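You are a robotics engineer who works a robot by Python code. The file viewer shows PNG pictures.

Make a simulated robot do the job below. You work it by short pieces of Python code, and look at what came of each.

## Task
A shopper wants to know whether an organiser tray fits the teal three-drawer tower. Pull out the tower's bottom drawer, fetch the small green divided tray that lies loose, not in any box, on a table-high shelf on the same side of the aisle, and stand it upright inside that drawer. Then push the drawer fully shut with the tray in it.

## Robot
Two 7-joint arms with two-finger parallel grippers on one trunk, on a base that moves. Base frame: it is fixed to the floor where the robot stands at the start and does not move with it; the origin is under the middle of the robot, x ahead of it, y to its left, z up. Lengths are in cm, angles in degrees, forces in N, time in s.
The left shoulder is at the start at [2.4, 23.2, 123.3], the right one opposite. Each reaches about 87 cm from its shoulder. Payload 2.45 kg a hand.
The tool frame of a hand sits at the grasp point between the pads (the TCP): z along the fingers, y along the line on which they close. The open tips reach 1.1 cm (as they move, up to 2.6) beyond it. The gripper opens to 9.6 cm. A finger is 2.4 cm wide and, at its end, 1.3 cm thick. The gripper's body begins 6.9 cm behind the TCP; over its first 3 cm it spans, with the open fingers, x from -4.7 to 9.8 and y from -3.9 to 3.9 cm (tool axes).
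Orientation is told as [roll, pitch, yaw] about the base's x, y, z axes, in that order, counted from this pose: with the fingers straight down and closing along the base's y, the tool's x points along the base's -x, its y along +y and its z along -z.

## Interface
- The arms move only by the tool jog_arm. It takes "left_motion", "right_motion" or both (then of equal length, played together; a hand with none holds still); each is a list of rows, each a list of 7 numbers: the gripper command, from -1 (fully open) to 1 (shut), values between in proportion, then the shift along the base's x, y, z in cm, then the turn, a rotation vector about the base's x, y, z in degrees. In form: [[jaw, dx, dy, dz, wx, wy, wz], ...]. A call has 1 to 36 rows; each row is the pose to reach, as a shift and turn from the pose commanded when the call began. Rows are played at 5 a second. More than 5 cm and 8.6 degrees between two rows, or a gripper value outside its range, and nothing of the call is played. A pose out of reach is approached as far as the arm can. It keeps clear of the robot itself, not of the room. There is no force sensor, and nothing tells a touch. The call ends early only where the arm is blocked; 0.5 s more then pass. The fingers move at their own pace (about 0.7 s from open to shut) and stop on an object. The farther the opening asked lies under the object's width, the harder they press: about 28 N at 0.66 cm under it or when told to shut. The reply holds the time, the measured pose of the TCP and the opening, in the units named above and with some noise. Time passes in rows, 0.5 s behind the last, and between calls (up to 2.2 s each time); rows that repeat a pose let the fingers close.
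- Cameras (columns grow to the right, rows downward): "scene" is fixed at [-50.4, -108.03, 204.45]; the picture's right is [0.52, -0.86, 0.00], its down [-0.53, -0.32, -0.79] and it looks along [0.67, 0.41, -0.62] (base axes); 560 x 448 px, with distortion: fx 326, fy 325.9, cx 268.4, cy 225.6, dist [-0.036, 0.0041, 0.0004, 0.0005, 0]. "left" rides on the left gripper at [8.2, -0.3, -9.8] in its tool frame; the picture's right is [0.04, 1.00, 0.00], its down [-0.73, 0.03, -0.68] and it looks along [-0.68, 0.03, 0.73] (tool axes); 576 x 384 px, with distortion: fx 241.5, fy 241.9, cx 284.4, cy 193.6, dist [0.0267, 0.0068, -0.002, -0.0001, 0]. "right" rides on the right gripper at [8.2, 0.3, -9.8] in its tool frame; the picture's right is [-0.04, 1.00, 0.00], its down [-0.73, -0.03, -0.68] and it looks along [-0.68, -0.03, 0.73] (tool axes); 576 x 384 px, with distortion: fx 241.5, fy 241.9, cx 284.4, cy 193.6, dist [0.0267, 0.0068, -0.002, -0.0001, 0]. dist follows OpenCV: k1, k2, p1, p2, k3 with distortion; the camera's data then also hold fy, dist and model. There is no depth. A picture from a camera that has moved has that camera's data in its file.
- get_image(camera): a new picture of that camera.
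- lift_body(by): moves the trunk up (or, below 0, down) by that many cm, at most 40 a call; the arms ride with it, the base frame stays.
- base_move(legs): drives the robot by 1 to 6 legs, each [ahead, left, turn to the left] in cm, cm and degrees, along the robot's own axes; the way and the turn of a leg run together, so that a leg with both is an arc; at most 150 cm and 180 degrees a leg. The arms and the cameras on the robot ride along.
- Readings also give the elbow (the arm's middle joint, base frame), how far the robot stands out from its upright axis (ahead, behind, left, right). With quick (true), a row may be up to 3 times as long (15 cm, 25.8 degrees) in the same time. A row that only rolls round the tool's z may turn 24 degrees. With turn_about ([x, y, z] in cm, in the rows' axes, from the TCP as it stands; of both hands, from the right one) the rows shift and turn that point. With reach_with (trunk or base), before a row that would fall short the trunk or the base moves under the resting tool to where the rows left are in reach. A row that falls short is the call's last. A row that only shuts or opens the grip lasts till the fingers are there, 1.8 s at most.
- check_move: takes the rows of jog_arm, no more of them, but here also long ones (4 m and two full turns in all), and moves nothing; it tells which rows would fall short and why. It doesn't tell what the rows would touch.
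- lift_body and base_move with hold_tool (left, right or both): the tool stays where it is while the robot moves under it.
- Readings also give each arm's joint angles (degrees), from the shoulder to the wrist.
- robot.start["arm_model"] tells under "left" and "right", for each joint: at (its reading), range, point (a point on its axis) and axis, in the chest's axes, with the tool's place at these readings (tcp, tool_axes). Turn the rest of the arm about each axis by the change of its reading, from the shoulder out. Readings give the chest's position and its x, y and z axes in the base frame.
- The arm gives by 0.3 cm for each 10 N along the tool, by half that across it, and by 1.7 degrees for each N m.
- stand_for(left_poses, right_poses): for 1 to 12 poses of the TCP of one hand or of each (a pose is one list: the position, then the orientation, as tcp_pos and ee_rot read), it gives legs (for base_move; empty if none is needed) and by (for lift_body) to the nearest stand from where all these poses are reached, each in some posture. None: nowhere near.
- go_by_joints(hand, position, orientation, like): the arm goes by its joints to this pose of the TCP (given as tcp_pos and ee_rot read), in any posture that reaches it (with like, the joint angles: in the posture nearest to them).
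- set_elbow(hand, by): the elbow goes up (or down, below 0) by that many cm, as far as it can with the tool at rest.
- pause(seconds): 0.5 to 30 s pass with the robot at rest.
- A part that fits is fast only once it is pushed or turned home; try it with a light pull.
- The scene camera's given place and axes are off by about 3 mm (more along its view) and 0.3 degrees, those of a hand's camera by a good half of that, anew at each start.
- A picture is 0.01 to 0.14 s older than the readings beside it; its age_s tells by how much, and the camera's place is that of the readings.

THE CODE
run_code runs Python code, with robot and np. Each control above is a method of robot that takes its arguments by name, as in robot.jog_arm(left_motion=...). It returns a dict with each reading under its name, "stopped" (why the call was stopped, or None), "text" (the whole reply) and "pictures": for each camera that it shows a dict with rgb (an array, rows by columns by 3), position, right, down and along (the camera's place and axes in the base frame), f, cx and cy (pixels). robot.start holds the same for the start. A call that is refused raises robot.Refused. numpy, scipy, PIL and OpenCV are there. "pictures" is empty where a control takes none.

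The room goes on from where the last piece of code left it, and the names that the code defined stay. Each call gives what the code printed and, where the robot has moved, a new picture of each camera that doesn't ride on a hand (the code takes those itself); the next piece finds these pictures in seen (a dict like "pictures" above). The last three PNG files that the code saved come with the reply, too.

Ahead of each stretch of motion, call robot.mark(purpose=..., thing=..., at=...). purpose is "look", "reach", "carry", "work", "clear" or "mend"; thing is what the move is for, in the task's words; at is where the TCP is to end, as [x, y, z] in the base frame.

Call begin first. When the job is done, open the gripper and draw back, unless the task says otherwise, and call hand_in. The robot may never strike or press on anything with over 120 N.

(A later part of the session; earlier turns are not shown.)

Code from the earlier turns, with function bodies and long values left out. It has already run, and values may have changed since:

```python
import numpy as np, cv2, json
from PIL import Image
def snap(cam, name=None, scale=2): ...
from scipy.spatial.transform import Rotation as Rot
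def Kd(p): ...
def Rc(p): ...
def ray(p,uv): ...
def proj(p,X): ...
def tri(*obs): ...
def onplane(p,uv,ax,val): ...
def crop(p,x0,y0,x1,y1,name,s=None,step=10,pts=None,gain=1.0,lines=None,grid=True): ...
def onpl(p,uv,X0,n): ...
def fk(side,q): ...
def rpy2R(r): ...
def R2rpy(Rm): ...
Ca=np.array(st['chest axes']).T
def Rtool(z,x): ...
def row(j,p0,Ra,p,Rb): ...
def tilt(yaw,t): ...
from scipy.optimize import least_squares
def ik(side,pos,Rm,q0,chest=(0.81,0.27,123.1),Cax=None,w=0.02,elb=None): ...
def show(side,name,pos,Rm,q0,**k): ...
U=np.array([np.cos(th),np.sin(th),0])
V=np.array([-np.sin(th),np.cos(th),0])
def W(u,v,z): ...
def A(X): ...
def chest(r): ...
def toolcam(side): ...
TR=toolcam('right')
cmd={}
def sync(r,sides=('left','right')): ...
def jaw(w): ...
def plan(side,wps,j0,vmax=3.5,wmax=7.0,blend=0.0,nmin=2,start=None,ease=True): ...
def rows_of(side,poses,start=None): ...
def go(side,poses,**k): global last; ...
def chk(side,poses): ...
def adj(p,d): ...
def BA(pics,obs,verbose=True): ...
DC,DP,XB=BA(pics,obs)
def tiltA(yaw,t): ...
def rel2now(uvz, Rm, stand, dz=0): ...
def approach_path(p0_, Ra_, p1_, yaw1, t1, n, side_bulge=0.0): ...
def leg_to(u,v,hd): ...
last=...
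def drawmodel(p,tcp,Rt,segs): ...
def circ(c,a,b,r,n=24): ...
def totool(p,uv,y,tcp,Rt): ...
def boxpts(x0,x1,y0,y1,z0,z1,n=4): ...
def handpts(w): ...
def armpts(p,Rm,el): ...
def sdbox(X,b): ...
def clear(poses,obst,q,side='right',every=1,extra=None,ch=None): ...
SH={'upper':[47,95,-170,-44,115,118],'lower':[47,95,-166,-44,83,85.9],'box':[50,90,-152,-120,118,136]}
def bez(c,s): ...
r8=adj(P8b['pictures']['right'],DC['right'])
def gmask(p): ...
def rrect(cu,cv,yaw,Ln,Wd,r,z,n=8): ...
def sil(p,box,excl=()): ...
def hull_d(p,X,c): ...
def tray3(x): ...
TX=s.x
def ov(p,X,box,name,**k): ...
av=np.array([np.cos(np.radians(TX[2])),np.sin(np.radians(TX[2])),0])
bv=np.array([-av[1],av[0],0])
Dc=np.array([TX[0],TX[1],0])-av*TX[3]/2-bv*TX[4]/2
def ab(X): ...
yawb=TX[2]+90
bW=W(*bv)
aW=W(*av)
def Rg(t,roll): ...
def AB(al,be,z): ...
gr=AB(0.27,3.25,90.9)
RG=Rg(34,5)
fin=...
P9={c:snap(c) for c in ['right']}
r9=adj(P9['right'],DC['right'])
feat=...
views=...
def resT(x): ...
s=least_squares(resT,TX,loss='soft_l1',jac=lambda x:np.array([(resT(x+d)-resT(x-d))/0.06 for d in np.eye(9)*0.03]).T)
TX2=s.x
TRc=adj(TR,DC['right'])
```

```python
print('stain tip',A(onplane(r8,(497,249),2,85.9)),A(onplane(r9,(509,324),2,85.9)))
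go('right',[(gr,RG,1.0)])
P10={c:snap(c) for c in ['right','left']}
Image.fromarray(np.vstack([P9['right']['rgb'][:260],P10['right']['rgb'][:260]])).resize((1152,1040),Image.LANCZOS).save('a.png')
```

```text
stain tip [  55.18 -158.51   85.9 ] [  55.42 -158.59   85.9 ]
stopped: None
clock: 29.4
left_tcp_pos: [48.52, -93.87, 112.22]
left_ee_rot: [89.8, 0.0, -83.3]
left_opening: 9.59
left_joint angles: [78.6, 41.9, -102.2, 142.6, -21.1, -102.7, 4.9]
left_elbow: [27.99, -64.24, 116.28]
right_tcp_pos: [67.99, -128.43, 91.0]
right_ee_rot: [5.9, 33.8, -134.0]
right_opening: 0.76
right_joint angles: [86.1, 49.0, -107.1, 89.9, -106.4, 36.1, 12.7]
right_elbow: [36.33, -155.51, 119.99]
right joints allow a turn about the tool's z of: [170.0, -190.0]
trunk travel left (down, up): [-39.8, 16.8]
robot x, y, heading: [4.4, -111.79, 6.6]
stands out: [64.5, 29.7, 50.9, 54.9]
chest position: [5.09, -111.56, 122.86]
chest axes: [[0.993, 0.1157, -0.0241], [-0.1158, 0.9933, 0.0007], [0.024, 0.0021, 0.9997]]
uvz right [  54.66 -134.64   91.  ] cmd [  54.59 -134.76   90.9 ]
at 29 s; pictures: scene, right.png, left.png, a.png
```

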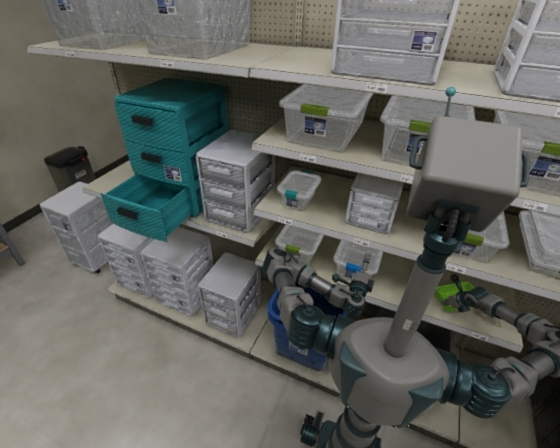

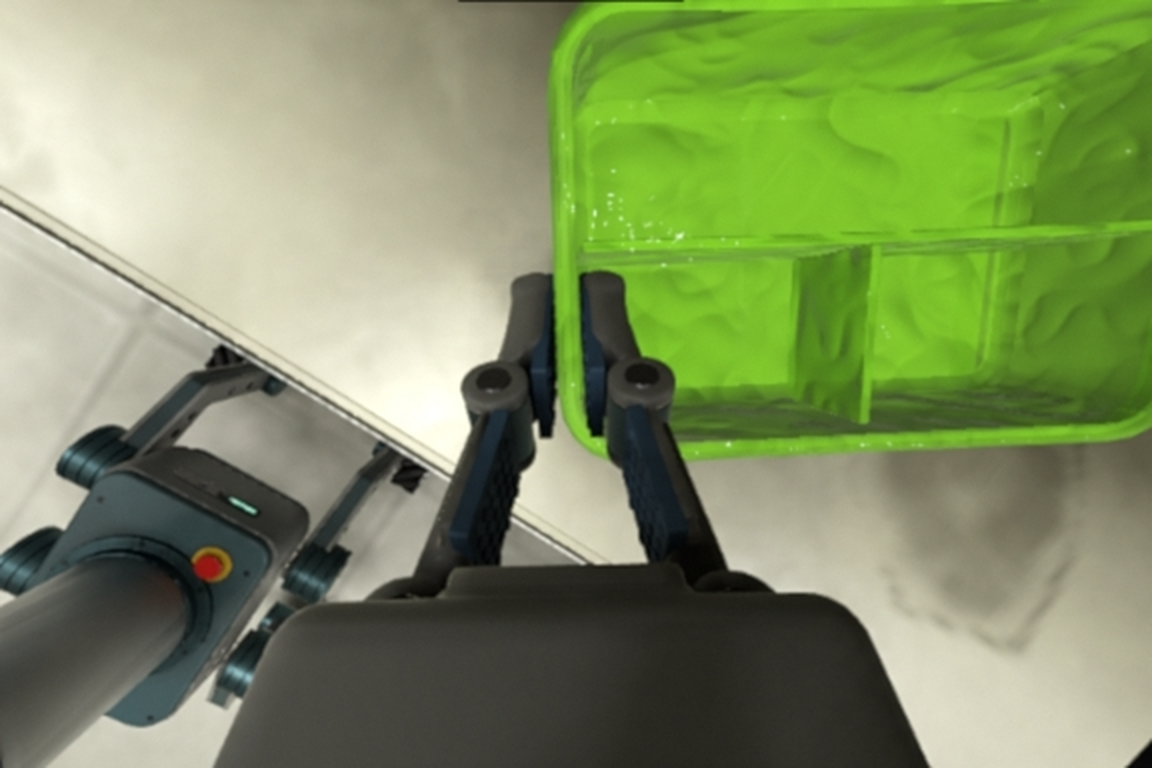

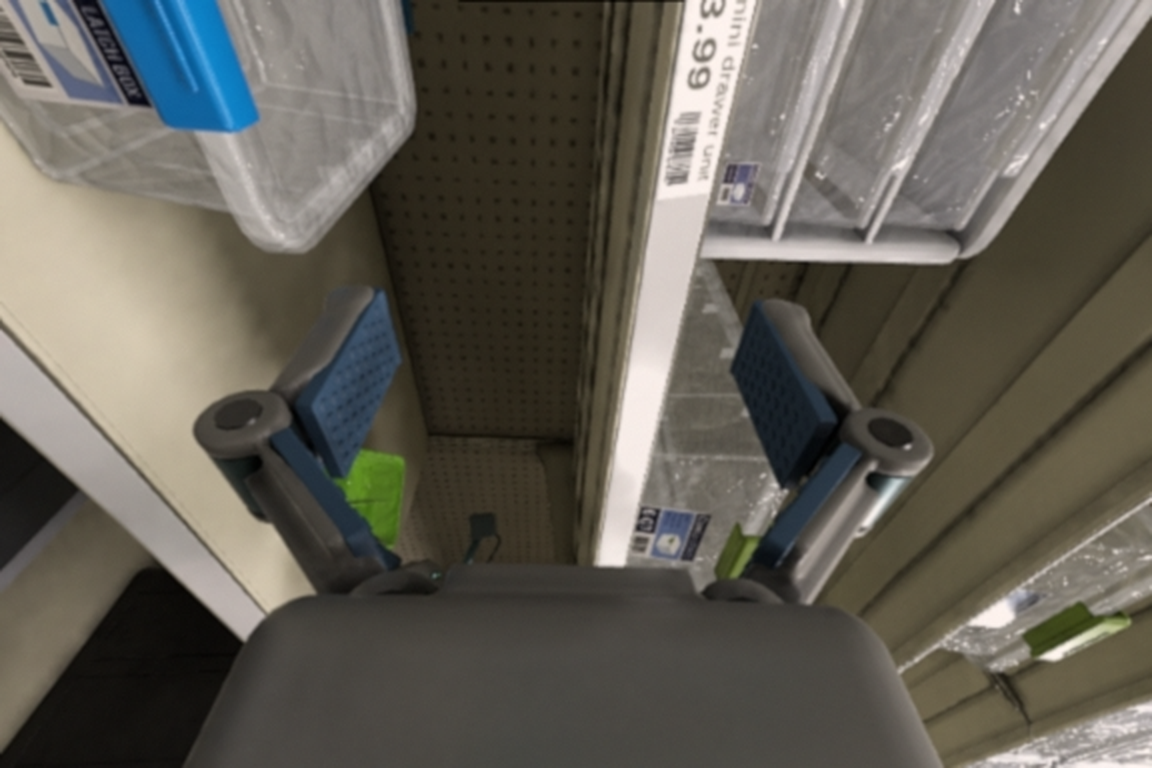

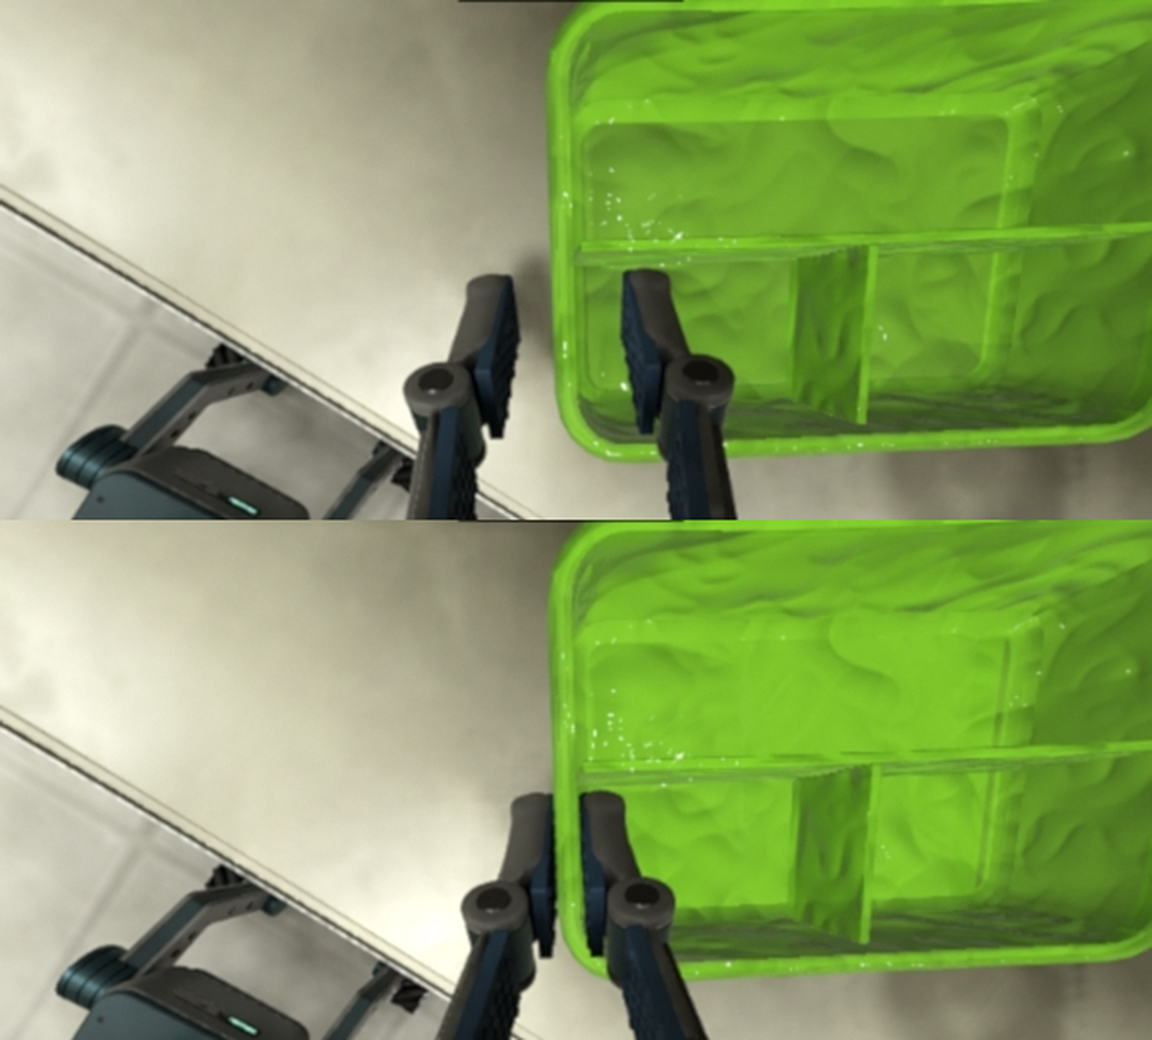

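```python
tcp10=np.array(last['right_tcp_pos']);R10=rpy2R(last['right_ee_rot'])
TXg=TX.copy();TXg[:2]+=(0.3*av+0.2*bv)[:2];TXg[8]=85.9
trayT=(tray3(TXg)-tcp10)@R10
def RY(phi): return Rot.from_euler('z',phi-yawb,degrees=True).as_matrix()@RG
DR={'front':[26.3,28.3,-6,32,98.8,117.7],'sideR':[28,65,-3.7,-2.6,98.8,116.7],'sideL':[28,65,28.6,29.7,98.8,116.7],'tower':[49.3,89,-6,32,117.6,158.5],'h2':[47.3,50,7,19,129.9,133],'h3':[47.3,50,7,19,149.3,152.3]}
g0=A(gr)
out=plan('right',[(W(*(g0+[-0.6,0,1.3])),RG,1),(W(g0[0]-9,g0[1],92.8),RY(28),1),(W(35.5,g0[1],94.5),RY(3),1),(W(33.5,g0[1]+1,109.5),RY(-8),1)],1,vmax=3,wmax=6,blend=0.6)
out=[(W(*(g0+[0,0,0.7])),RG,1)]+out
q=clear(out,SH,np.array(last['right_joint angles']),extra=trayT)
chk('right',out)
def chest_at(u,v,hd,z=138.9):
    Rz=Rot.from_euler('z',hd+5.8,degrees=True).as_matrix()
    return dict(chest=W(u,v,z)+Rz@np.array([0.8,0.2,0]),Cax=Rz@Ca)
for sd in [(-25,15,15),(-23,10,20),(-21,8,20)]:
    Rz=Rot.from_euler('z',sd[2],degrees=True).as_matrix()
    st_=np.array([sd[0],sd[1],0])+Rz@np.array([40.4,-22,125.5]);print(sd,'start',st_,'left hand',np.array([sd[0],sd[1],0])+Rz@np.array([46,12.5,128]))
    pl=plan('right',[(W(35.5,21,125.5),RY(0),1),(W(36,21,117),RY(0),1),(W(44.5,21,104.6),RY(0),1)],1,vmax=4,blend=0.7,start=(W(*st_),RY(sd[2]-8)))
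    clear(pl[-8:],DR,q,extra=trayT,ch=chest_at(*sd))
```

```text
0 [  54.6 -134.8   91.6] elb [  21. -158.  120.] e0.0 [(0.6, 'tray', 'lower'), (2.7, 'arm', 'upper'), (2.8, 'fing', 'lower')]
1 [  53.6 -134.8   91.9] elb [  20. -159.  120.] e0.0 [(0.9, 'tray', 'lower'), (2.6, 'arm', 'upper'), (3.1, 'fing', 'lower')]
2 [  50.8 -134.8   92.4] elb [  19. -161.  120.] e0.0 [(1.4, 'tray', 'lower'), (3.6, 'fing', 'lower'), (4.1, 'arm', 'upper')]
3 [  47.9 -134.8   92.6] elb [  17. -162.  120.] e0.0 [(1.6, 'tray', 'lower'), (3.8, 'fing', 'lower'), (6.8, 'arm', 'upper')]
4 [  45.1 -134.8   92.9] elb [  16. -163.  120.] e0.0 [(1.9, 'tray', 'lower'), (4.4, 'fing', 'lower'), (7.0, 'cam', 'upper')]
5 [  42.7 -134.8   93.3] elb [  15. -163.  120.] e0.0 [(2.3, 'tray', 'lower'), (5.8, 'fing', 'lower'), (6.9, 'cam', 'upper')]
6 [  40.3 -134.8   93.7] elb [  15. -164.  119.] e0.0 [(2.7, 'tray', 'lower'), (7.6, 'cam', 'upper'), (7.6, 'fing', 'lower')]
7 [  37.9 -134.8   94.1] elb [  14. -164.  119.] e0.0 [(3.1, 'tray', 'lower'), (8.9, 'cam', 'upper'), (9.4, 'fing', 'lower')]
8 [  35.8 -134.7   95. ] elb [  15. -164.  119.] e0.0 [(4.5, 'tray', 'lower'), (10.1, 'cam', 'upper'), (11.5, 'fing', 'lower')]
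9 [  35.1 -134.6   97.5] elb [  15. -163.  120.] e0.0 [(7.4, 'tray', 'lower'), (9.8, 'cam', 'upper'), (13.6, 'cam', 'box')]
10 [  34.7 -134.4  100.4] elb [  15. -163.  121.] e0.0 [(9.8, 'cam', 'upper'), (10.3, 'tray', 'lower'), (13.1, 'cam', 'box')]
11 [  34.3 -134.2  103.3] elb [  16. -163.  122.] e0.0 [(10.0, 'cam', 'upper'), (12.3, 'tray', 'upper'), (13.1, 'cam', 'box')]
12 [  33.9 -134.   106.3] elb [  16. -163.  124.] e0.0 [(9.7, 'tray', 'upper'), (10.4, 'cam', 'upper'), (13.3, 'cam', 'box')]
13 [  33.6 -133.8  108.5] elb [  17. -162.  125.] e0.0 [(8.0, 'tray', 'upper'), (11.0, 'cam', 'upper'), (12.2, 'tray', 'box')]
14 [  33.5 -133.8  109.5] elb [  17. -162.  125.] e0.0 [(7.3, 'tray', 'upper'), (11.4, 'cam', 'upper'), (11.5, 'tray', 'box')]
every row is in reach
(-25, 15, 15) start [ 19.72   4.21 125.5 ] left hand [ 16.2   38.98 128.  ]
0 [ 35.4  20.8 124.1] elb [ 18.  -9. 141.] e0.0 [(4.6, 'tray', 'tower'), (5.2, 'tray', 'front'), (6.5, 'tray', 'h2')]
1 [ 35.8  21.  120.7] elb [ 18.  -9. 139.] e0.0 [(4.1, 'tray', 'tower'), (4.9, 'tray', 'front'), (6.5, 'fing', 'sideL')]
2 [ 36.4  21.  117.2] elb [ 18.  -8. 138.] e0.0 [(3.1, 'body', 'front'), (3.6, 'tray', 'tower'), (4.9, 'tray', 'front')]
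3 [ 38.  21. 114.] elb [ 18.  -8. 136.] e0.0 [(1.1, 'body', 'front'), (3.5, 'body', 'sideL'), (4.2, 'tray', 'tower')]
4 [ 40.1  21.  111. ] elb [ 17.  -7. 134.] e0.0 [(1.0, 'body', 'front'), (3.2, 'body', 'sideL'), (4.9, 'fing', 'sideL')]
5 [ 42.2  21.  107.9] elb [ 17.  -5. 133.] e0.0 [(2.6, 'body', 'front'), (2.9, 'body', 'sideL'), (3.2, 'arm', 'front')]
6 [ 43.8  21.  105.7] elb [ 17.  -4. 132.] e0.0 [(2.2, 'arm', 'front'), (2.7, 'body', 'sideL'), (3.0, 'cam', 'tower')]
7 [ 44.5  21.  104.6] elb [ 17.  -3. 131.] e0.0 [(1.7, 'arm', 'front'), (2.3, 'cam', 'tower'), (2.7, 'body', 'sideL')]
(-23, 10, 20) start [ 22.49   3.14 125.5 ] left hand [ 15.95  37.48 128.  ]
0 [ 35.   20.2 124.9] elb [ 22. -10. 142.] e0.0 [(4.8, 'tray', 'tower'), (5.1, 'tray', 'front'), (6.0, 'tray', 'h2')]
1 [ 35.7  21.  121.9] elb [ 22.  -9. 140.] e0.0 [(4.2, 'tray', 'tower'), (5.4, 'tray', 'front'), (6.7, 'tray', 'sideR')]
2 [ 36.1  21.  118.1] elb [ 22.  -9. 138.] e0.0 [(3.8, 'tray', 'tower'), (4.0, 'body', 'front'), (4.6, 'tray', 'front')]
3 [ 37.6  21.  114.6] elb [ 21.  -9. 136.] e0.0 [(0.9, 'body', 'front'), (3.8, 'body', 'sideL'), (3.9, 'tray', 'tower')]
4 [ 39.8  21.  111.4] elb [ 21.  -8. 135.] e0.0 [(0.9, 'body', 'front'), (3.2, 'body', 'sideL'), (4.9, 'fing', 'sideL')]
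5 [ 42.1  21.  108.2] elb [ 21.  -7. 133.] e0.0 [(2.6, 'body', 'front'), (2.9, 'body', 'sideL'), (3.4, 'arm', 'front')]
6 [ 43.7  21.  105.7] elb [ 20.  -6. 132.] e0.0 [(2.6, 'arm', 'front'), (2.7, 'body', 'sideL'), (3.0, 'body', 'front')]
7 [ 44.5  21.  104.6] elb [ 20.  -5. 131.] e0.0 [(2.1, 'arm', 'front'), (2.3, 'cam', 'tower'), (2.7, 'body', 'sideL')]
(-21, 8, 20) start [ 24.49   1.14 125.5 ] left hand [ 17.95  35.48 128.  ]
0 [ 35.  20. 125.] elb [ 23. -10. 142.] e0.0 [(4.8, 'tray', 'tower'), (5.2, 'tray', 'front'), (5.8, 'tray', 'h2')]
1 [ 35.7  21.  122.2] elb [ 23.  -9. 140.] e0.0 [(4.2, 'tray', 'tower'), (5.4, 'tray', 'front'), (6.7, 'tray', 'sideR')]
2 [ 36.1  21.  118.3] elb [ 23.  -9. 138.] e0.0 [(3.8, 'tray', 'tower'), (4.2, 'body', 'front'), (4.6, 'tray', 'front')]
3 [ 37.5  21.  114.8] elb [ 23.  -9. 136.] e0.0 [(0.9, 'body', 'front'), (3.8, 'body', 'sideL'), (3.8, 'tray', 'tower')]
4 [ 39.8  21.  111.5] elb [ 23.  -8. 135.] e0.0 [(0.9, 'body', 'front'), (3.2, 'body', 'sideL'), (4.9, 'fing', 'sideL')]
5 [ 42.   21.  108.2] elb [ 23.  -7. 133.] e0.0 [(2.6, 'body', 'front'), (2.9, 'body', 'sideL'), (3.4, 'arm', 'front')]
6 [ 43.7  21.  105.7] elb [ 22.  -6. 132.] e0.0 [(2.7, 'arm', 'front'), (2.7, 'body', 'sideL'), (3.0, 'body', 'front')]
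7 [ 44.5  21.  104.6] elb [ 22.  -6. 131.] e0.0 [(2.3, 'arm', 'front'), (2.3, 'cam', 'tower'), (2.7, 'body', 'sideL')]
at 29 s; pictures: scene
```

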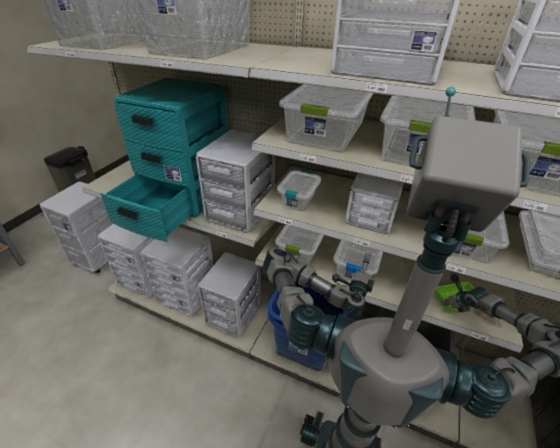

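```python
robot.mark(purpose='carry',thing='the small green divided tray',at=[float(v) for v in W(44.5,20.5,104.6)])
go('right',out)
P11={c:snap(c) for c in ['right']}
Image.fromarray(np.vstack([P10['right']['rgb'][:260],P11['right']['rgb'][:260]])).resize((1152,1040),Image.LANCZOS).save('a.png')
```

```text
stopped: None
clock: 32.8
left_tcp_pos: [48.5, -93.86, 112.21]
left_ee_rot: [89.8, 0.0, -83.3]
left_opening: 9.59
left_joint angles: [78.5, 41.9, -102.2, 142.5, -21.1, -102.5, 4.9]
left_elbow: [27.99, -64.24, 116.28]
right_tcp_pos: [46.79, -129.47, 109.54]
right_ee_rot: [5.7, 34.0, -179.2]
right_opening: 0.76
right_joint angles: [97.8, 58.0, -88.1, 143.0, -116.1, 97.6, 89.8]
right_elbow: [32.94, -159.19, 125.44]
right joints allow a turn about the tool's z of: [90.0, -270.0]
trunk travel left (down, up): [-39.8, 16.8]
robot x, y, heading: [4.4, -111.79, 6.6]
stands out: [47.2, 29.7, 50.9, 57.3]
chest position: [4.88, -111.58, 122.87]
chest axes: [[0.993, 0.1157, -0.0231], [-0.1157, 0.9933, 0.0006], [0.0231, 0.0021, 0.9997]]
uvz right [  33.47 -133.54  109.54] cmd [  33.5  -133.76  109.5 ]
at 33 s; pictures: scene, right.png, a.png
```

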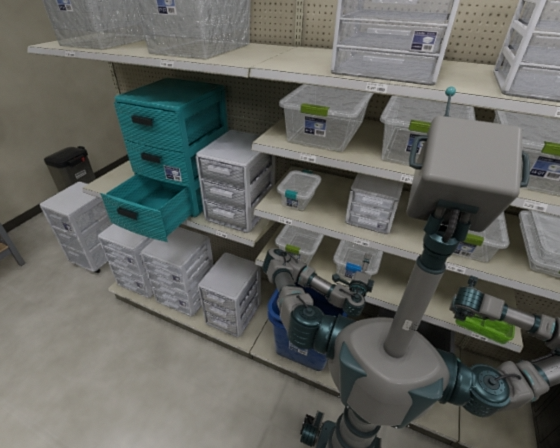

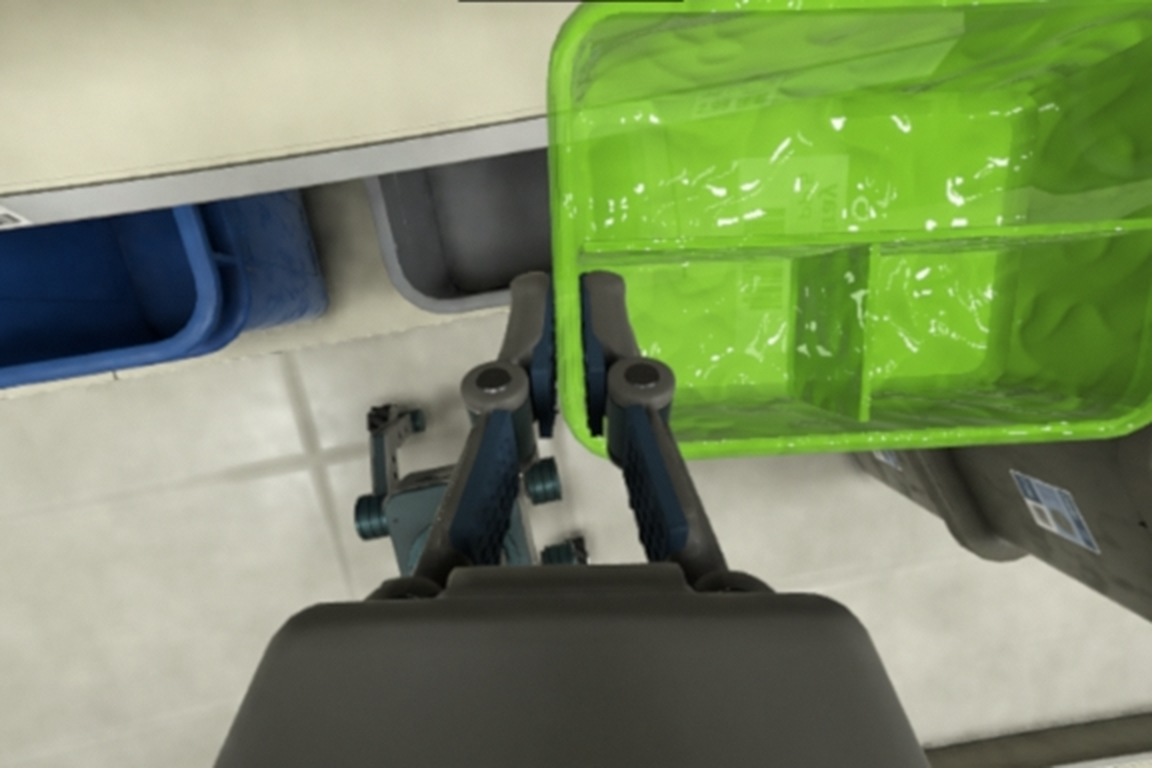

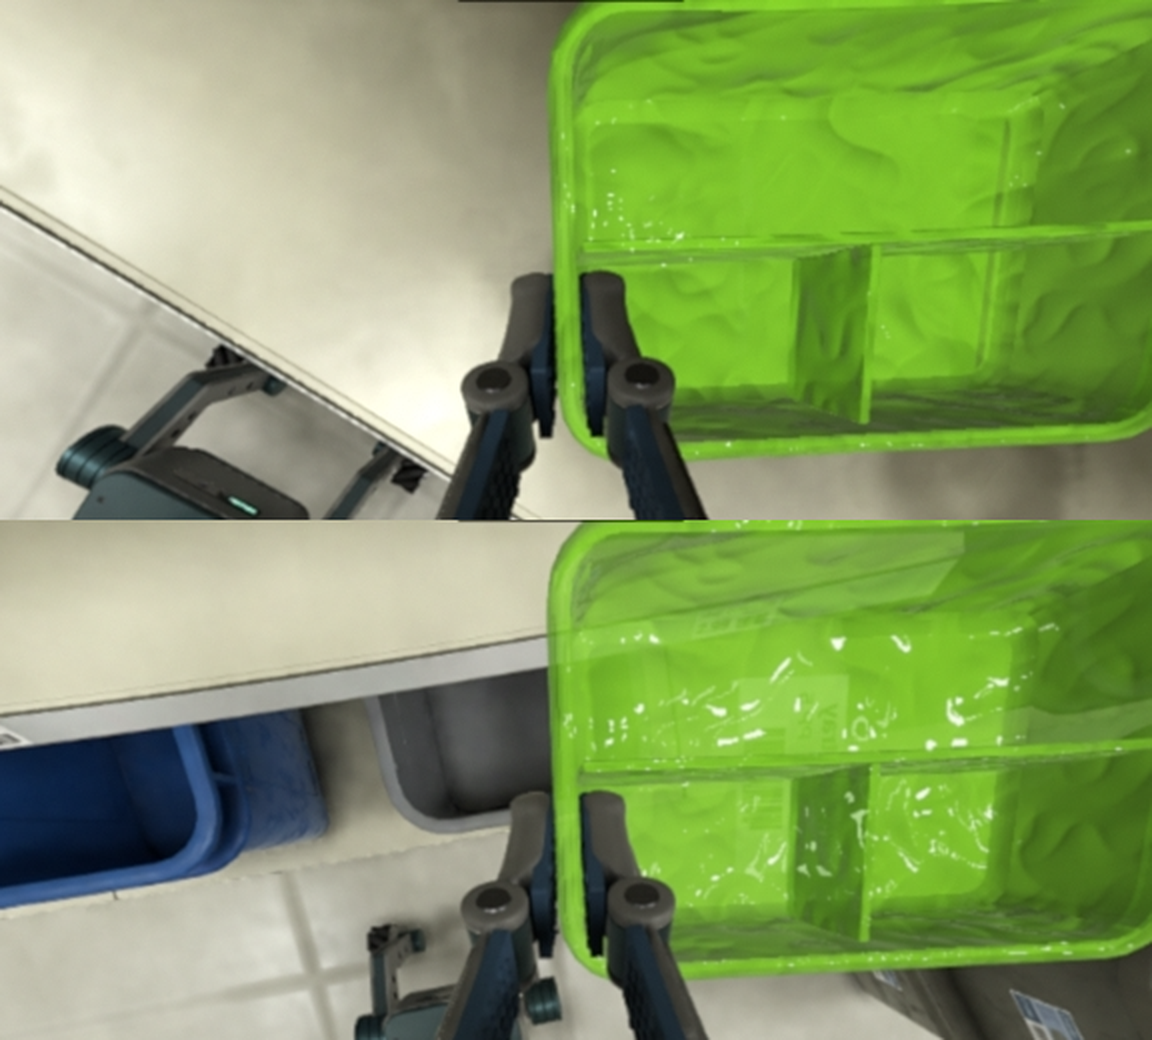

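```python
last=robot.lift_body(by=16);print(last['text'])
print(A(last['right_tcp_pos']),A(last['left_tcp_pos']))
if last['stopped'] is None and last['right_tcp_pos'][2]>124.8 and last['left_tcp_pos'][2]>127 and A(last['right_tcp_pos'])[0]<35:
    lg=leg_to(-23,10,18);print(lg)
    last=robot.base_move(legs=[lg]);print(last['text']);sync(last)
    print(A(last['right_tcp_pos']),A(last['left_tcp_pos']))
P12={c:snap(c) for c in ['left','right','scene']}
```

```text
clock: 35.3
left_tcp_pos: [48.64, -93.68, 128.1]
left_ee_rot: [89.7, 0.0, -83.3]
left_opening: 9.59
left_joint angles: [38.9, 38.2, -63.3, 141.6, -31.3, -87.5, -22.8]
left_elbow: [20.04, -67.1, 117.57]
right_tcp_pos: [46.89, -129.57, 125.46]
right_ee_rot: [5.7, 34.0, -179.2]
right_opening: 0.76
right_joint angles: [71.4, 54.2, -61.2, 142.1, -122.3, 110.3, 81.4]
right_elbow: [33.39, -158.26, 133.26]
trunk travel left (down, up): [-55.8, 0.8]
robot x, y, heading: [4.4, -111.79, 6.6]
stands out: [47.3, 29.7, 49.8, 57.0]
chest position: [4.61, -111.65, 138.99]
chest axes: [[0.9933, 0.1157, -0.0027], [-0.1157, 0.9933, 0.0006], [0.0027, -0.0003, 1.0]]
[  33.56 -133.65  125.46] [ 38.92 -98.12 128.1 ]
[4.021238026656529, 123.11681804947214, 17.200000000000003]
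clock: 41.4
left_tcp_pos: [10.81, 38.85, 128.09]
left_ee_rot: [89.8, -0.2, -64.9]
left_opening: 9.59
left_joint angles: [39.1, 37.9, -63.5, 141.6, -31.5, -87.7, -23.0]
left_elbow: [-24.3, 54.81, 117.8]
right_tcp_pos: [20.56, 4.33, 125.62]
right_ee_rot: [6.2, 33.9, -160.5]
right_opening: 0.76
right_joint angles: [71.5, 54.3, -61.1, 142.0, -121.9, 110.4, 81.1]
right_elbow: [16.83, -27.26, 133.41]
trunk travel left (down, up): [-55.8, 0.9]
robot x, y, heading: [-25.31, 7.89, 24.9]
stands out: [47.2, 30.3, 50.0, 56.6]
chest position: [-25.32, 8.28, 138.92]
chest axes: [[0.9065, 0.4222, -0.0025], [-0.4222, 0.9065, -0.003], [0.001, 0.0038, 1.0]]
[ 20.89   2.23 125.62] [ 14.68  37.56 128.09]
at 41 s; pictures: scene, left.png, right.png, scene.png
```

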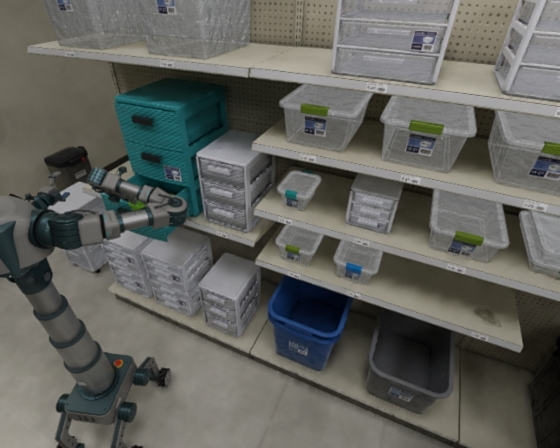

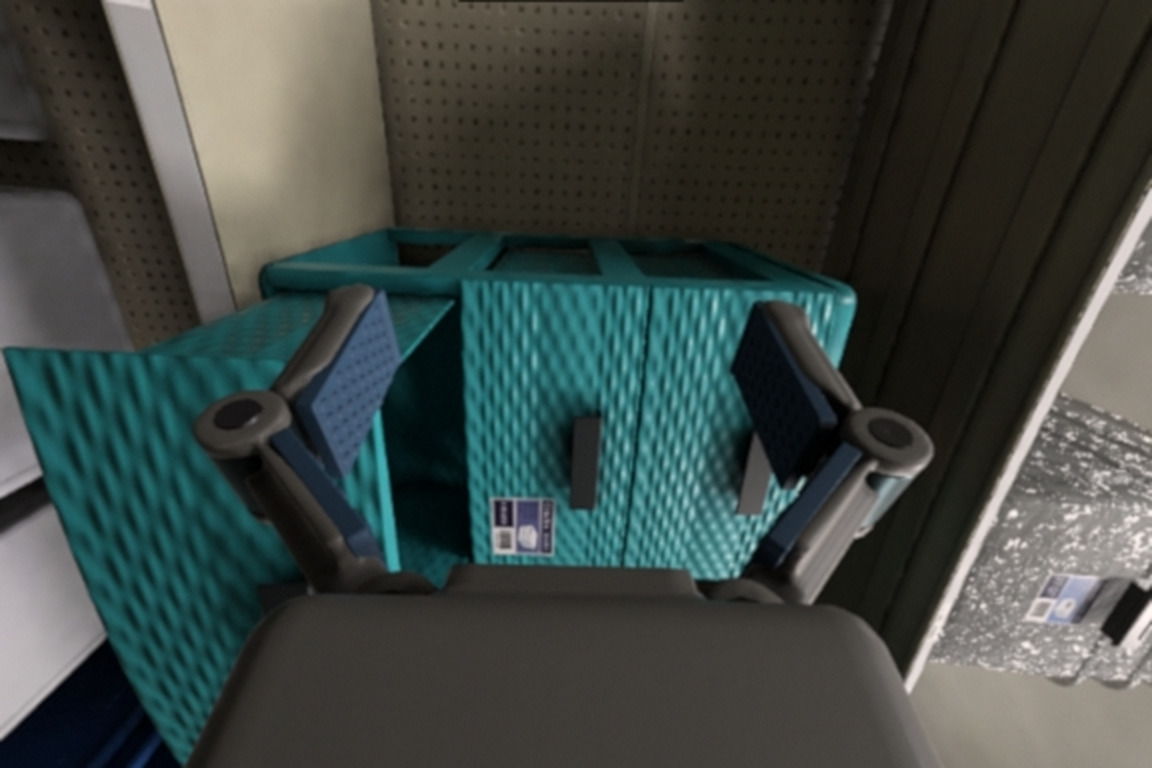

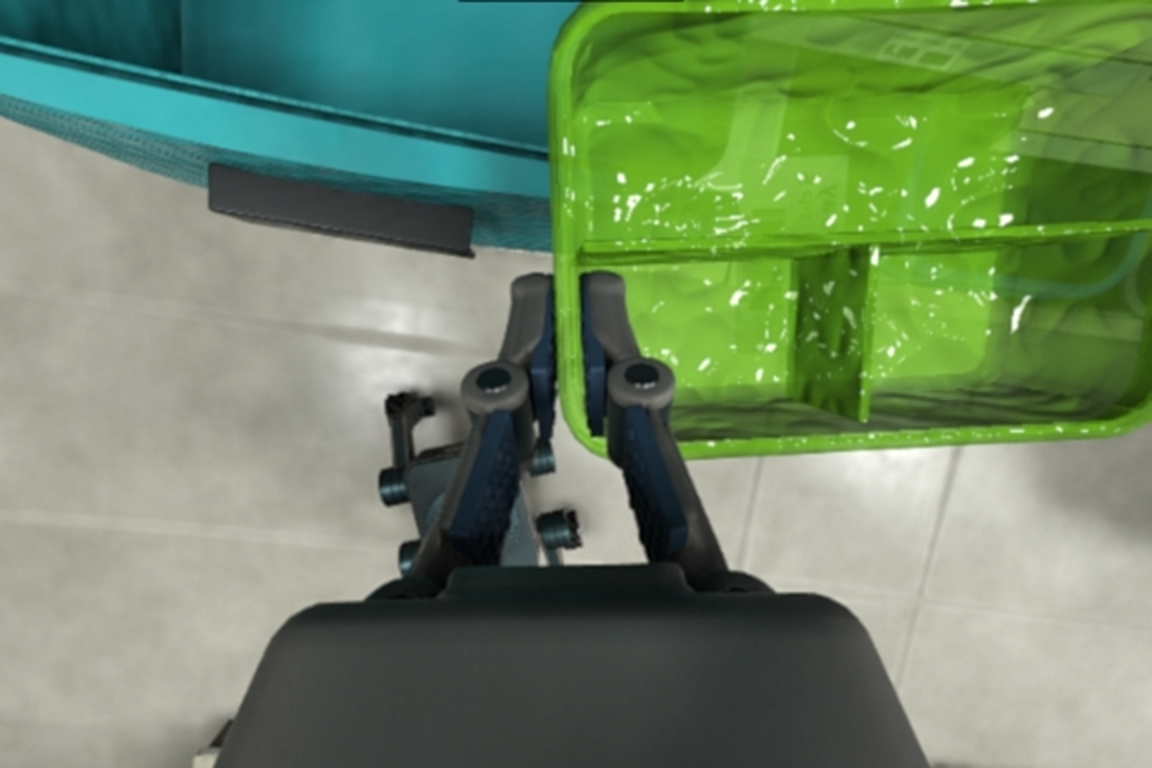

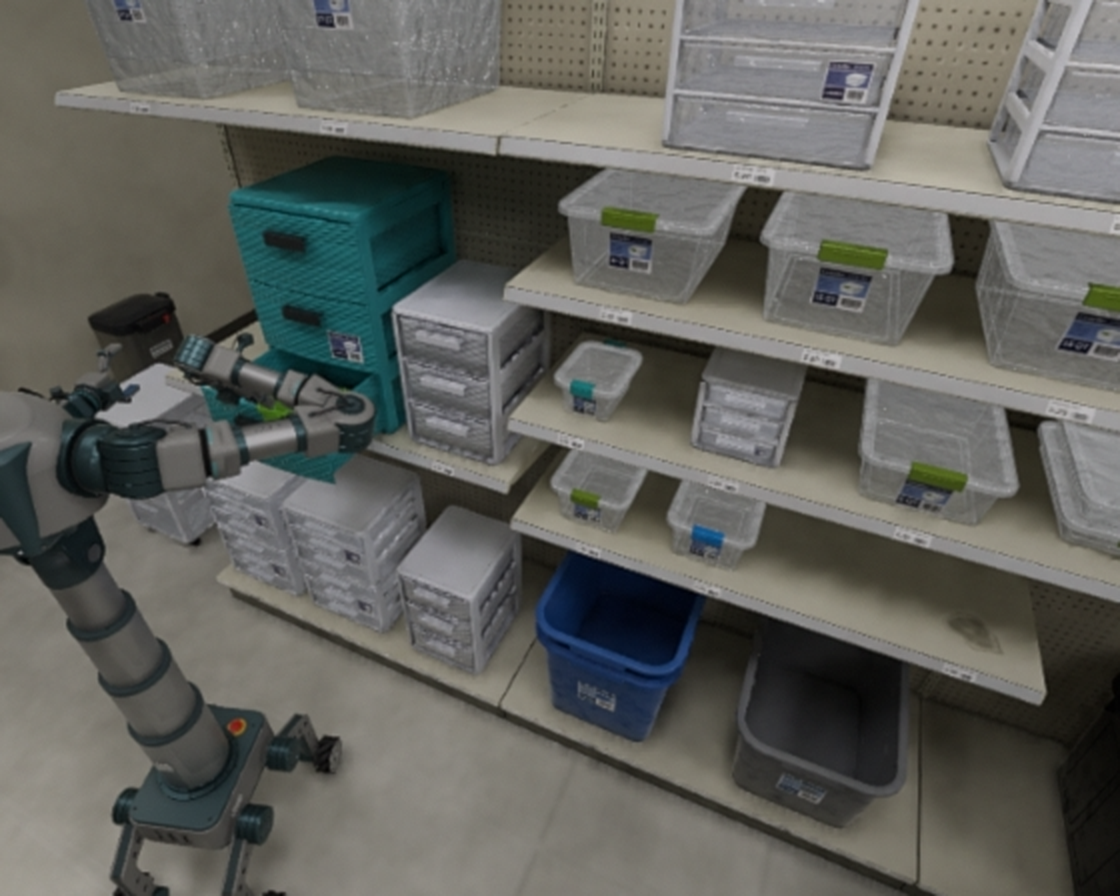

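```python
rr=robot.get_image(camera='right');r12=rr['pictures']['right']
crop(r12,0,0,290,140,'a.png',gain=1.5,grid=False)
crop(P12['left'],0,100,260,384,'b.png',gain=1.8,grid=False)
crop(P12['left'],110,105,250,185,'c.png',gain=2.0,grid=False,step=5)
for n,uv,z in [('handle front L',(104.5,104),113.6),('handle front R',(235,125),113.6),('handle back L',(104.5,82),113.6),('handle back R',(236,104.5),113.6),('panel outer',(170,83),117.7),('panel inner',(170,62),117.7),('panel inner',(20,25),117.7),('panel inner',(270,78),117.7)]:
    print(n,A(onplane(r12,uv,2,z)),A(onplane(adj(r12,DC['right']),uv,2,z)))
```

```text
handle front L [ 24.38  18.72 113.6 ] [ 24.34  18.74 113.6 ]
handle front R [ 24.48   6.83 113.6 ] [ 24.44   6.63 113.6 ]
handle back L [ 26.29  18.75 113.6 ] [ 26.28  18.78 113.6 ]
handle back R [ 26.39   6.95 113.6 ] [ 26.38   6.76 113.6 ]
panel outer [ 26.37  11.5  117.7 ] [ 26.39  11.41 117.7 ]
panel inner [ 27.87  11.59 117.7 ] [ 27.92  11.5  117.7 ]
panel inner [ 28.24  21.55 117.7 ] [ 28.29  21.69 117.7 ]
panel inner [ 28.08   3.9  117.7 ] [ 28.13   3.65 117.7 ]
at 41 s; pictures: a.png, b.png, c.png
```

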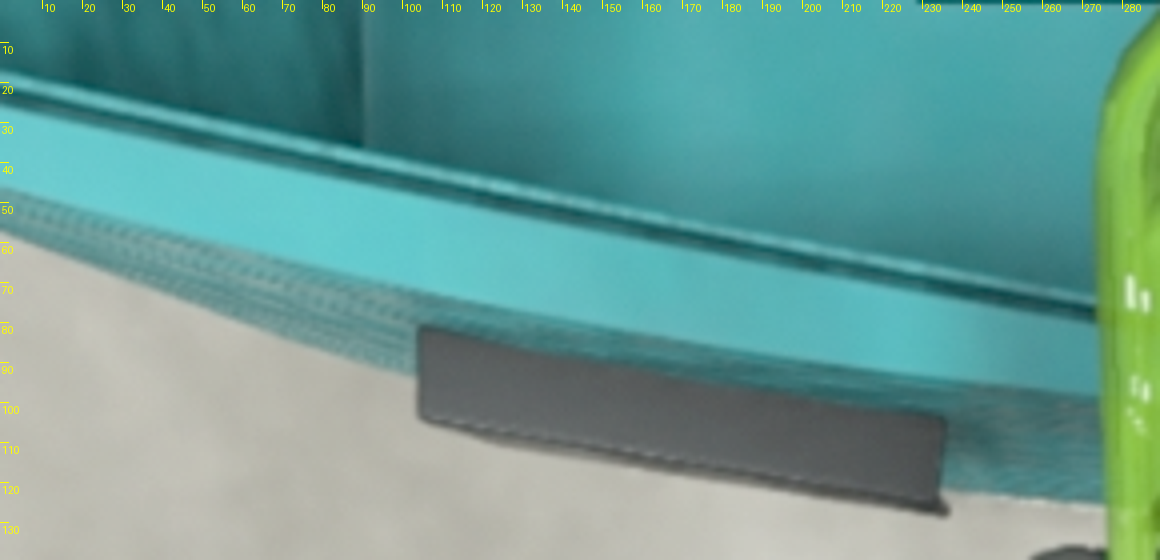

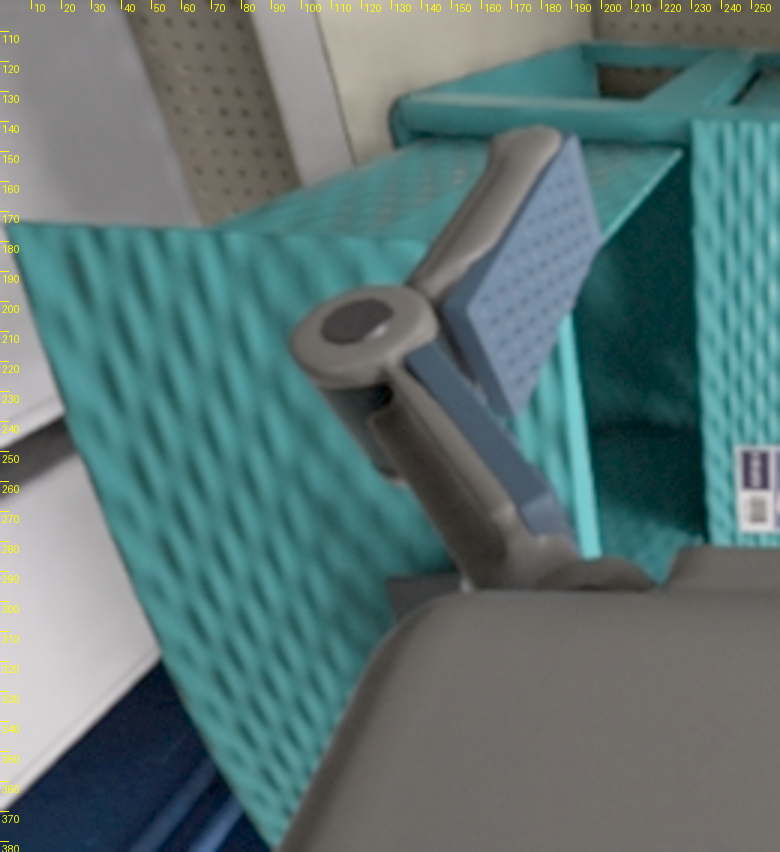

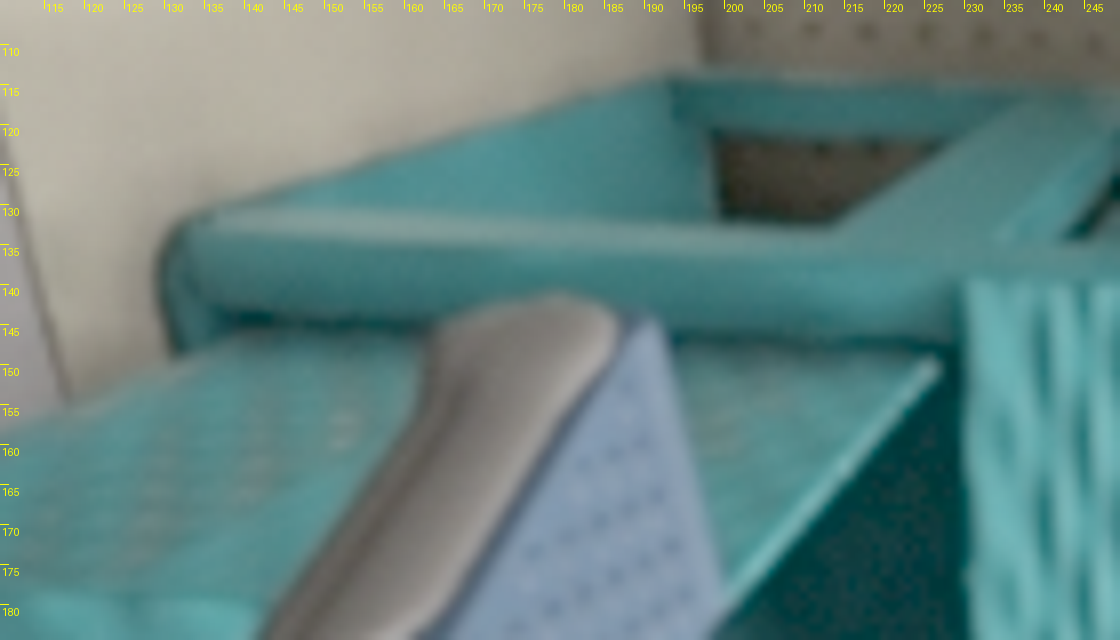

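```python
l12=adj(P12['left'],DC['left'])
print('panel bottom corner',A(onpl(l12,(2,173.5),W(27.7,0,0),U)))
for v_ in (28.5,29.2): print('side bottom',A(onpl(l12,(72,176),W(0,v_,0),V)),A(onpl(l12,(138,147),W(0,v_,0),V)),'side top',A(onpl(l12,(226,150.5),W(0,v_+.5,0),V)))
print('mid drawer lower edge',A(onpl(l12,(230,140),W(50.7,0,0),U)),'tower foot',A(onpl(l12,(129.5,138),W(51.3,0,0),U)))
sync(rr if 'right_tcp_pos' in rr else last,['right'])
over=plan('right',[(W(35.8,18.5,125.6),RY(0),1),(W(36.6,20.0,123.0),RY(0),1)],1,vmax=3.3,blend=0.8)
q=clear(over,DR,np.array(last['right_joint angles']),extra=trayT)
go('right',over)
P13={c:snap(c) for c in ['left','right']}
```

```text
panel bottom corner [27.7  32.42 99.62]
side bottom [37.9  28.5  97.28] [57.1  28.5  96.55] side top [ 54.98  29.   116.25]
side bottom [36.08 29.2  98.86] [54.28 29.2  98.17] side top [ 52.17  29.7  116.87]
mid drawer lower edge [ 50.7   32.17 118.1 ] tower foot [51.3  31.64 98.65]
0 [ 22.    3.4 125.6] elb [ 15. -27. 133.] e0.0 [(2.9, 'tray', 'front'), (6.0, 'tray', 'sideR'), (6.4, 'fing', 'front')]
1 [ 23.9   5.6 125.6] elb [ 16. -25. 133.] e0.0 [(3.7, 'tray', 'front'), (5.4, 'fing', 'front'), (6.2, 'tray', 'sideR')]
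2 [ 25.9   7.7 125.6] elb [ 17. -22. 133.] e0.0 [(2.9, 'tray', 'front'), (4.8, 'tray', 'sideR'), (5.0, 'fing', 'front')]
3 [ 27.9   9.8 125.6] elb [ 18. -20. 133.] e0.0 [(2.8, 'tray', 'front'), (4.0, 'tray', 'sideR'), (5.0, 'fing', 'front')]
4 [ 29.8  12.  125.6] elb [ 18. -18. 133.] e0.0 [(2.8, 'tray', 'front'), (3.8, 'tray', 'sideR'), (5.3, 'fing', 'front')]
5 [ 31.8  14.1 125.6] elb [ 19. -15. 134.] e0.0 [(3.3, 'tray', 'front'), (3.8, 'tray', 'sideR'), (6.3, 'fing', 'front')]
6 [ 33.8  16.3 125.6] elb [ 19. -13. 134.] e0.0 [(4.3, 'tray', 'sideR'), (4.5, 'tray', 'front'), (5.8, 'tray', 'tower')]
7 [ 35.4  18.3 125. ] elb [ 19. -11. 134.] e0.0 [(4.4, 'tray', 'tower'), (5.1, 'tray', 'sideR'), (5.6, 'tray', 'front')]
8 [ 36.3  19.5 123.9] elb [ 19.  -9. 134.] e0.0 [(3.6, 'tray', 'tower'), (5.6, 'tray', 'sideR'), (6.1, 'tray', 'front')]
9 [ 36.6  20.  123. ] elb [ 19.  -9. 133.] e0.0 [(3.3, 'tray', 'tower'), (5.8, 'tray', 'sideR'), (6.3, 'tray', 'front')]
stopped: None
clock: 44.4
left_tcp_pos: [10.92, 38.7, 128.24]
left_ee_rot: [89.8, -0.1, -64.9]
left_opening: 9.59
left_joint angles: [38.5, 38.3, -63.8, 141.5, -32.2, -87.3, -22.4]
left_elbow: [-24.34, 54.87, 117.98]
right_tcp_pos: [34.57, 23.43, 122.86]
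right_ee_rot: [5.9, 33.8, -170.7]
right_opening: 0.76
right_joint angles: [85.5, 22.7, -82.6, 89.6, -128.7, 96.0, 80.3]
right_elbow: [20.19, -8.25, 137.53]
right joints allow a turn about the tool's z of: [110.0, -260.0]
trunk travel left (down, up): [-55.8, 0.9]
robot x, y, heading: [-25.29, 7.85, 24.9]
stands out: [64.5, 30.4, 50.0, 40.5]
chest position: [-24.97, 7.94, 139.47]
chest axes: [[0.9065, 0.4222, -0.0032], [-0.4222, 0.9065, -0.0006], [0.0027, 0.0018, 1.0]]
uvz right [ 36.76  19.82 122.86] cmd [ 36.6  20.  123. ]
at 44 s; pictures: scene, left.png, right.png
```

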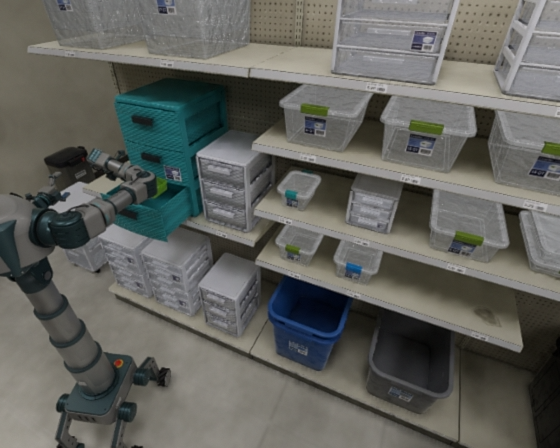

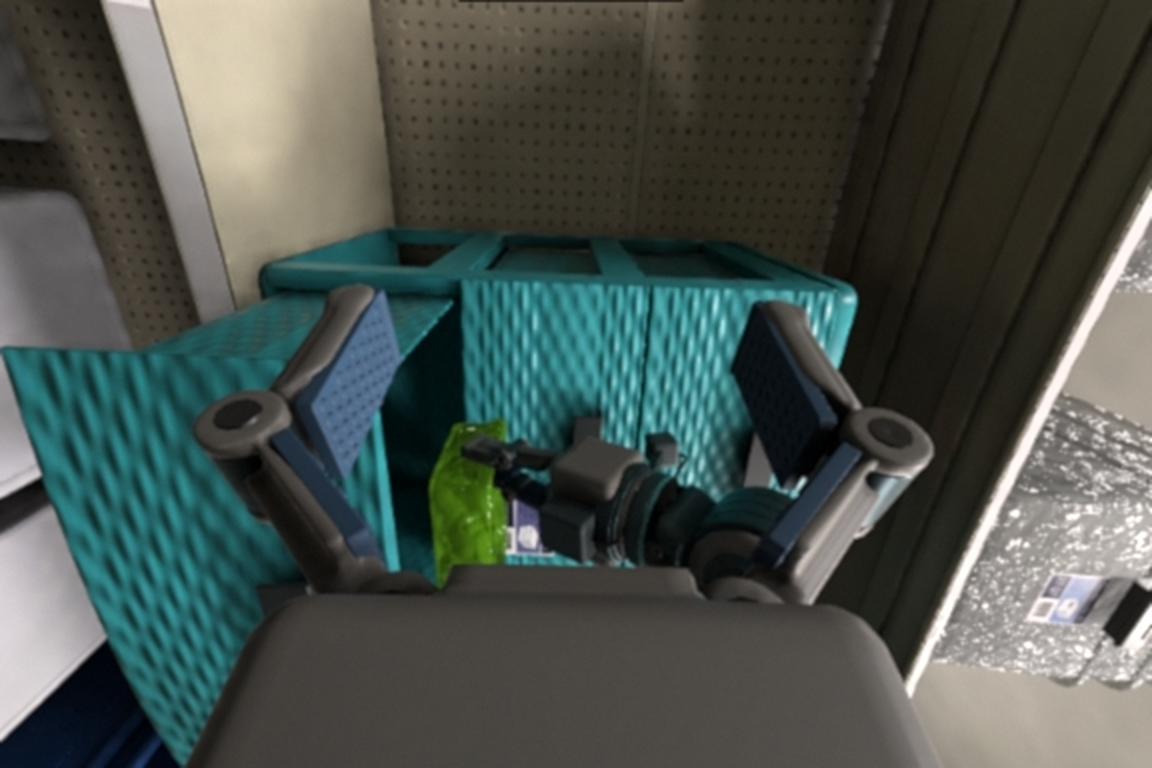

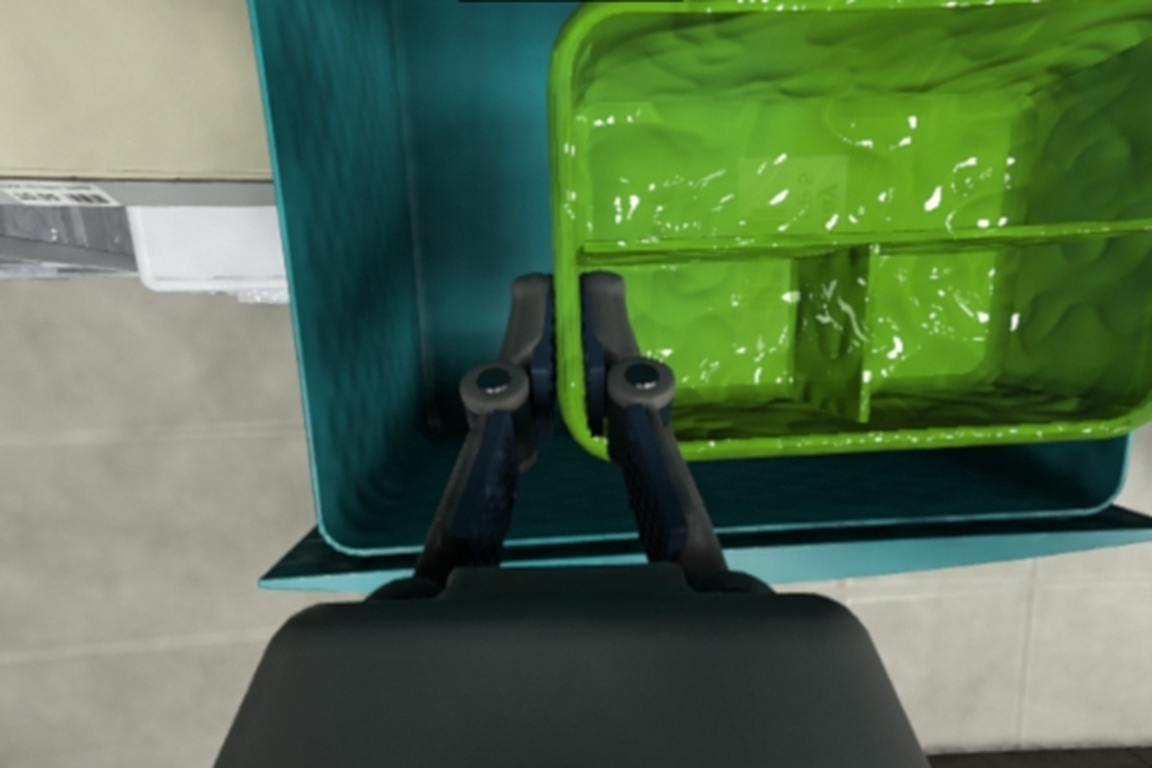

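```python
imgs=[robot.get_image(camera='right')['pictures']['right'] for _ in range(4)]
r13=dict(imgs[0]);r13['rgb']=np.mean([i['rgb'] for i in imgs],0).astype(np.uint8)
for k in('position','right','down','along'): r13[k]=np.mean([i[k] for i in imgs],0)
crop(r13,110,0,290,300,'a.png',gain=2.2,grid=False)
crop(r12,40,0,140,50,'b.png',gain=1.6,grid=False,step=5)
def prof(p,y0,y1,x0,x1): 
    return p['rgb'][y0:y1,x0:x1,1].astype(float).mean(0)
import matplotlib
```

```text
Traceback (most recent call last):
  File "code40", line 9, in <module>
    import matplotlib
ModuleNotFoundError: No module named 'matplotlib'
at 44 s; pictures: a.png, b.png
```

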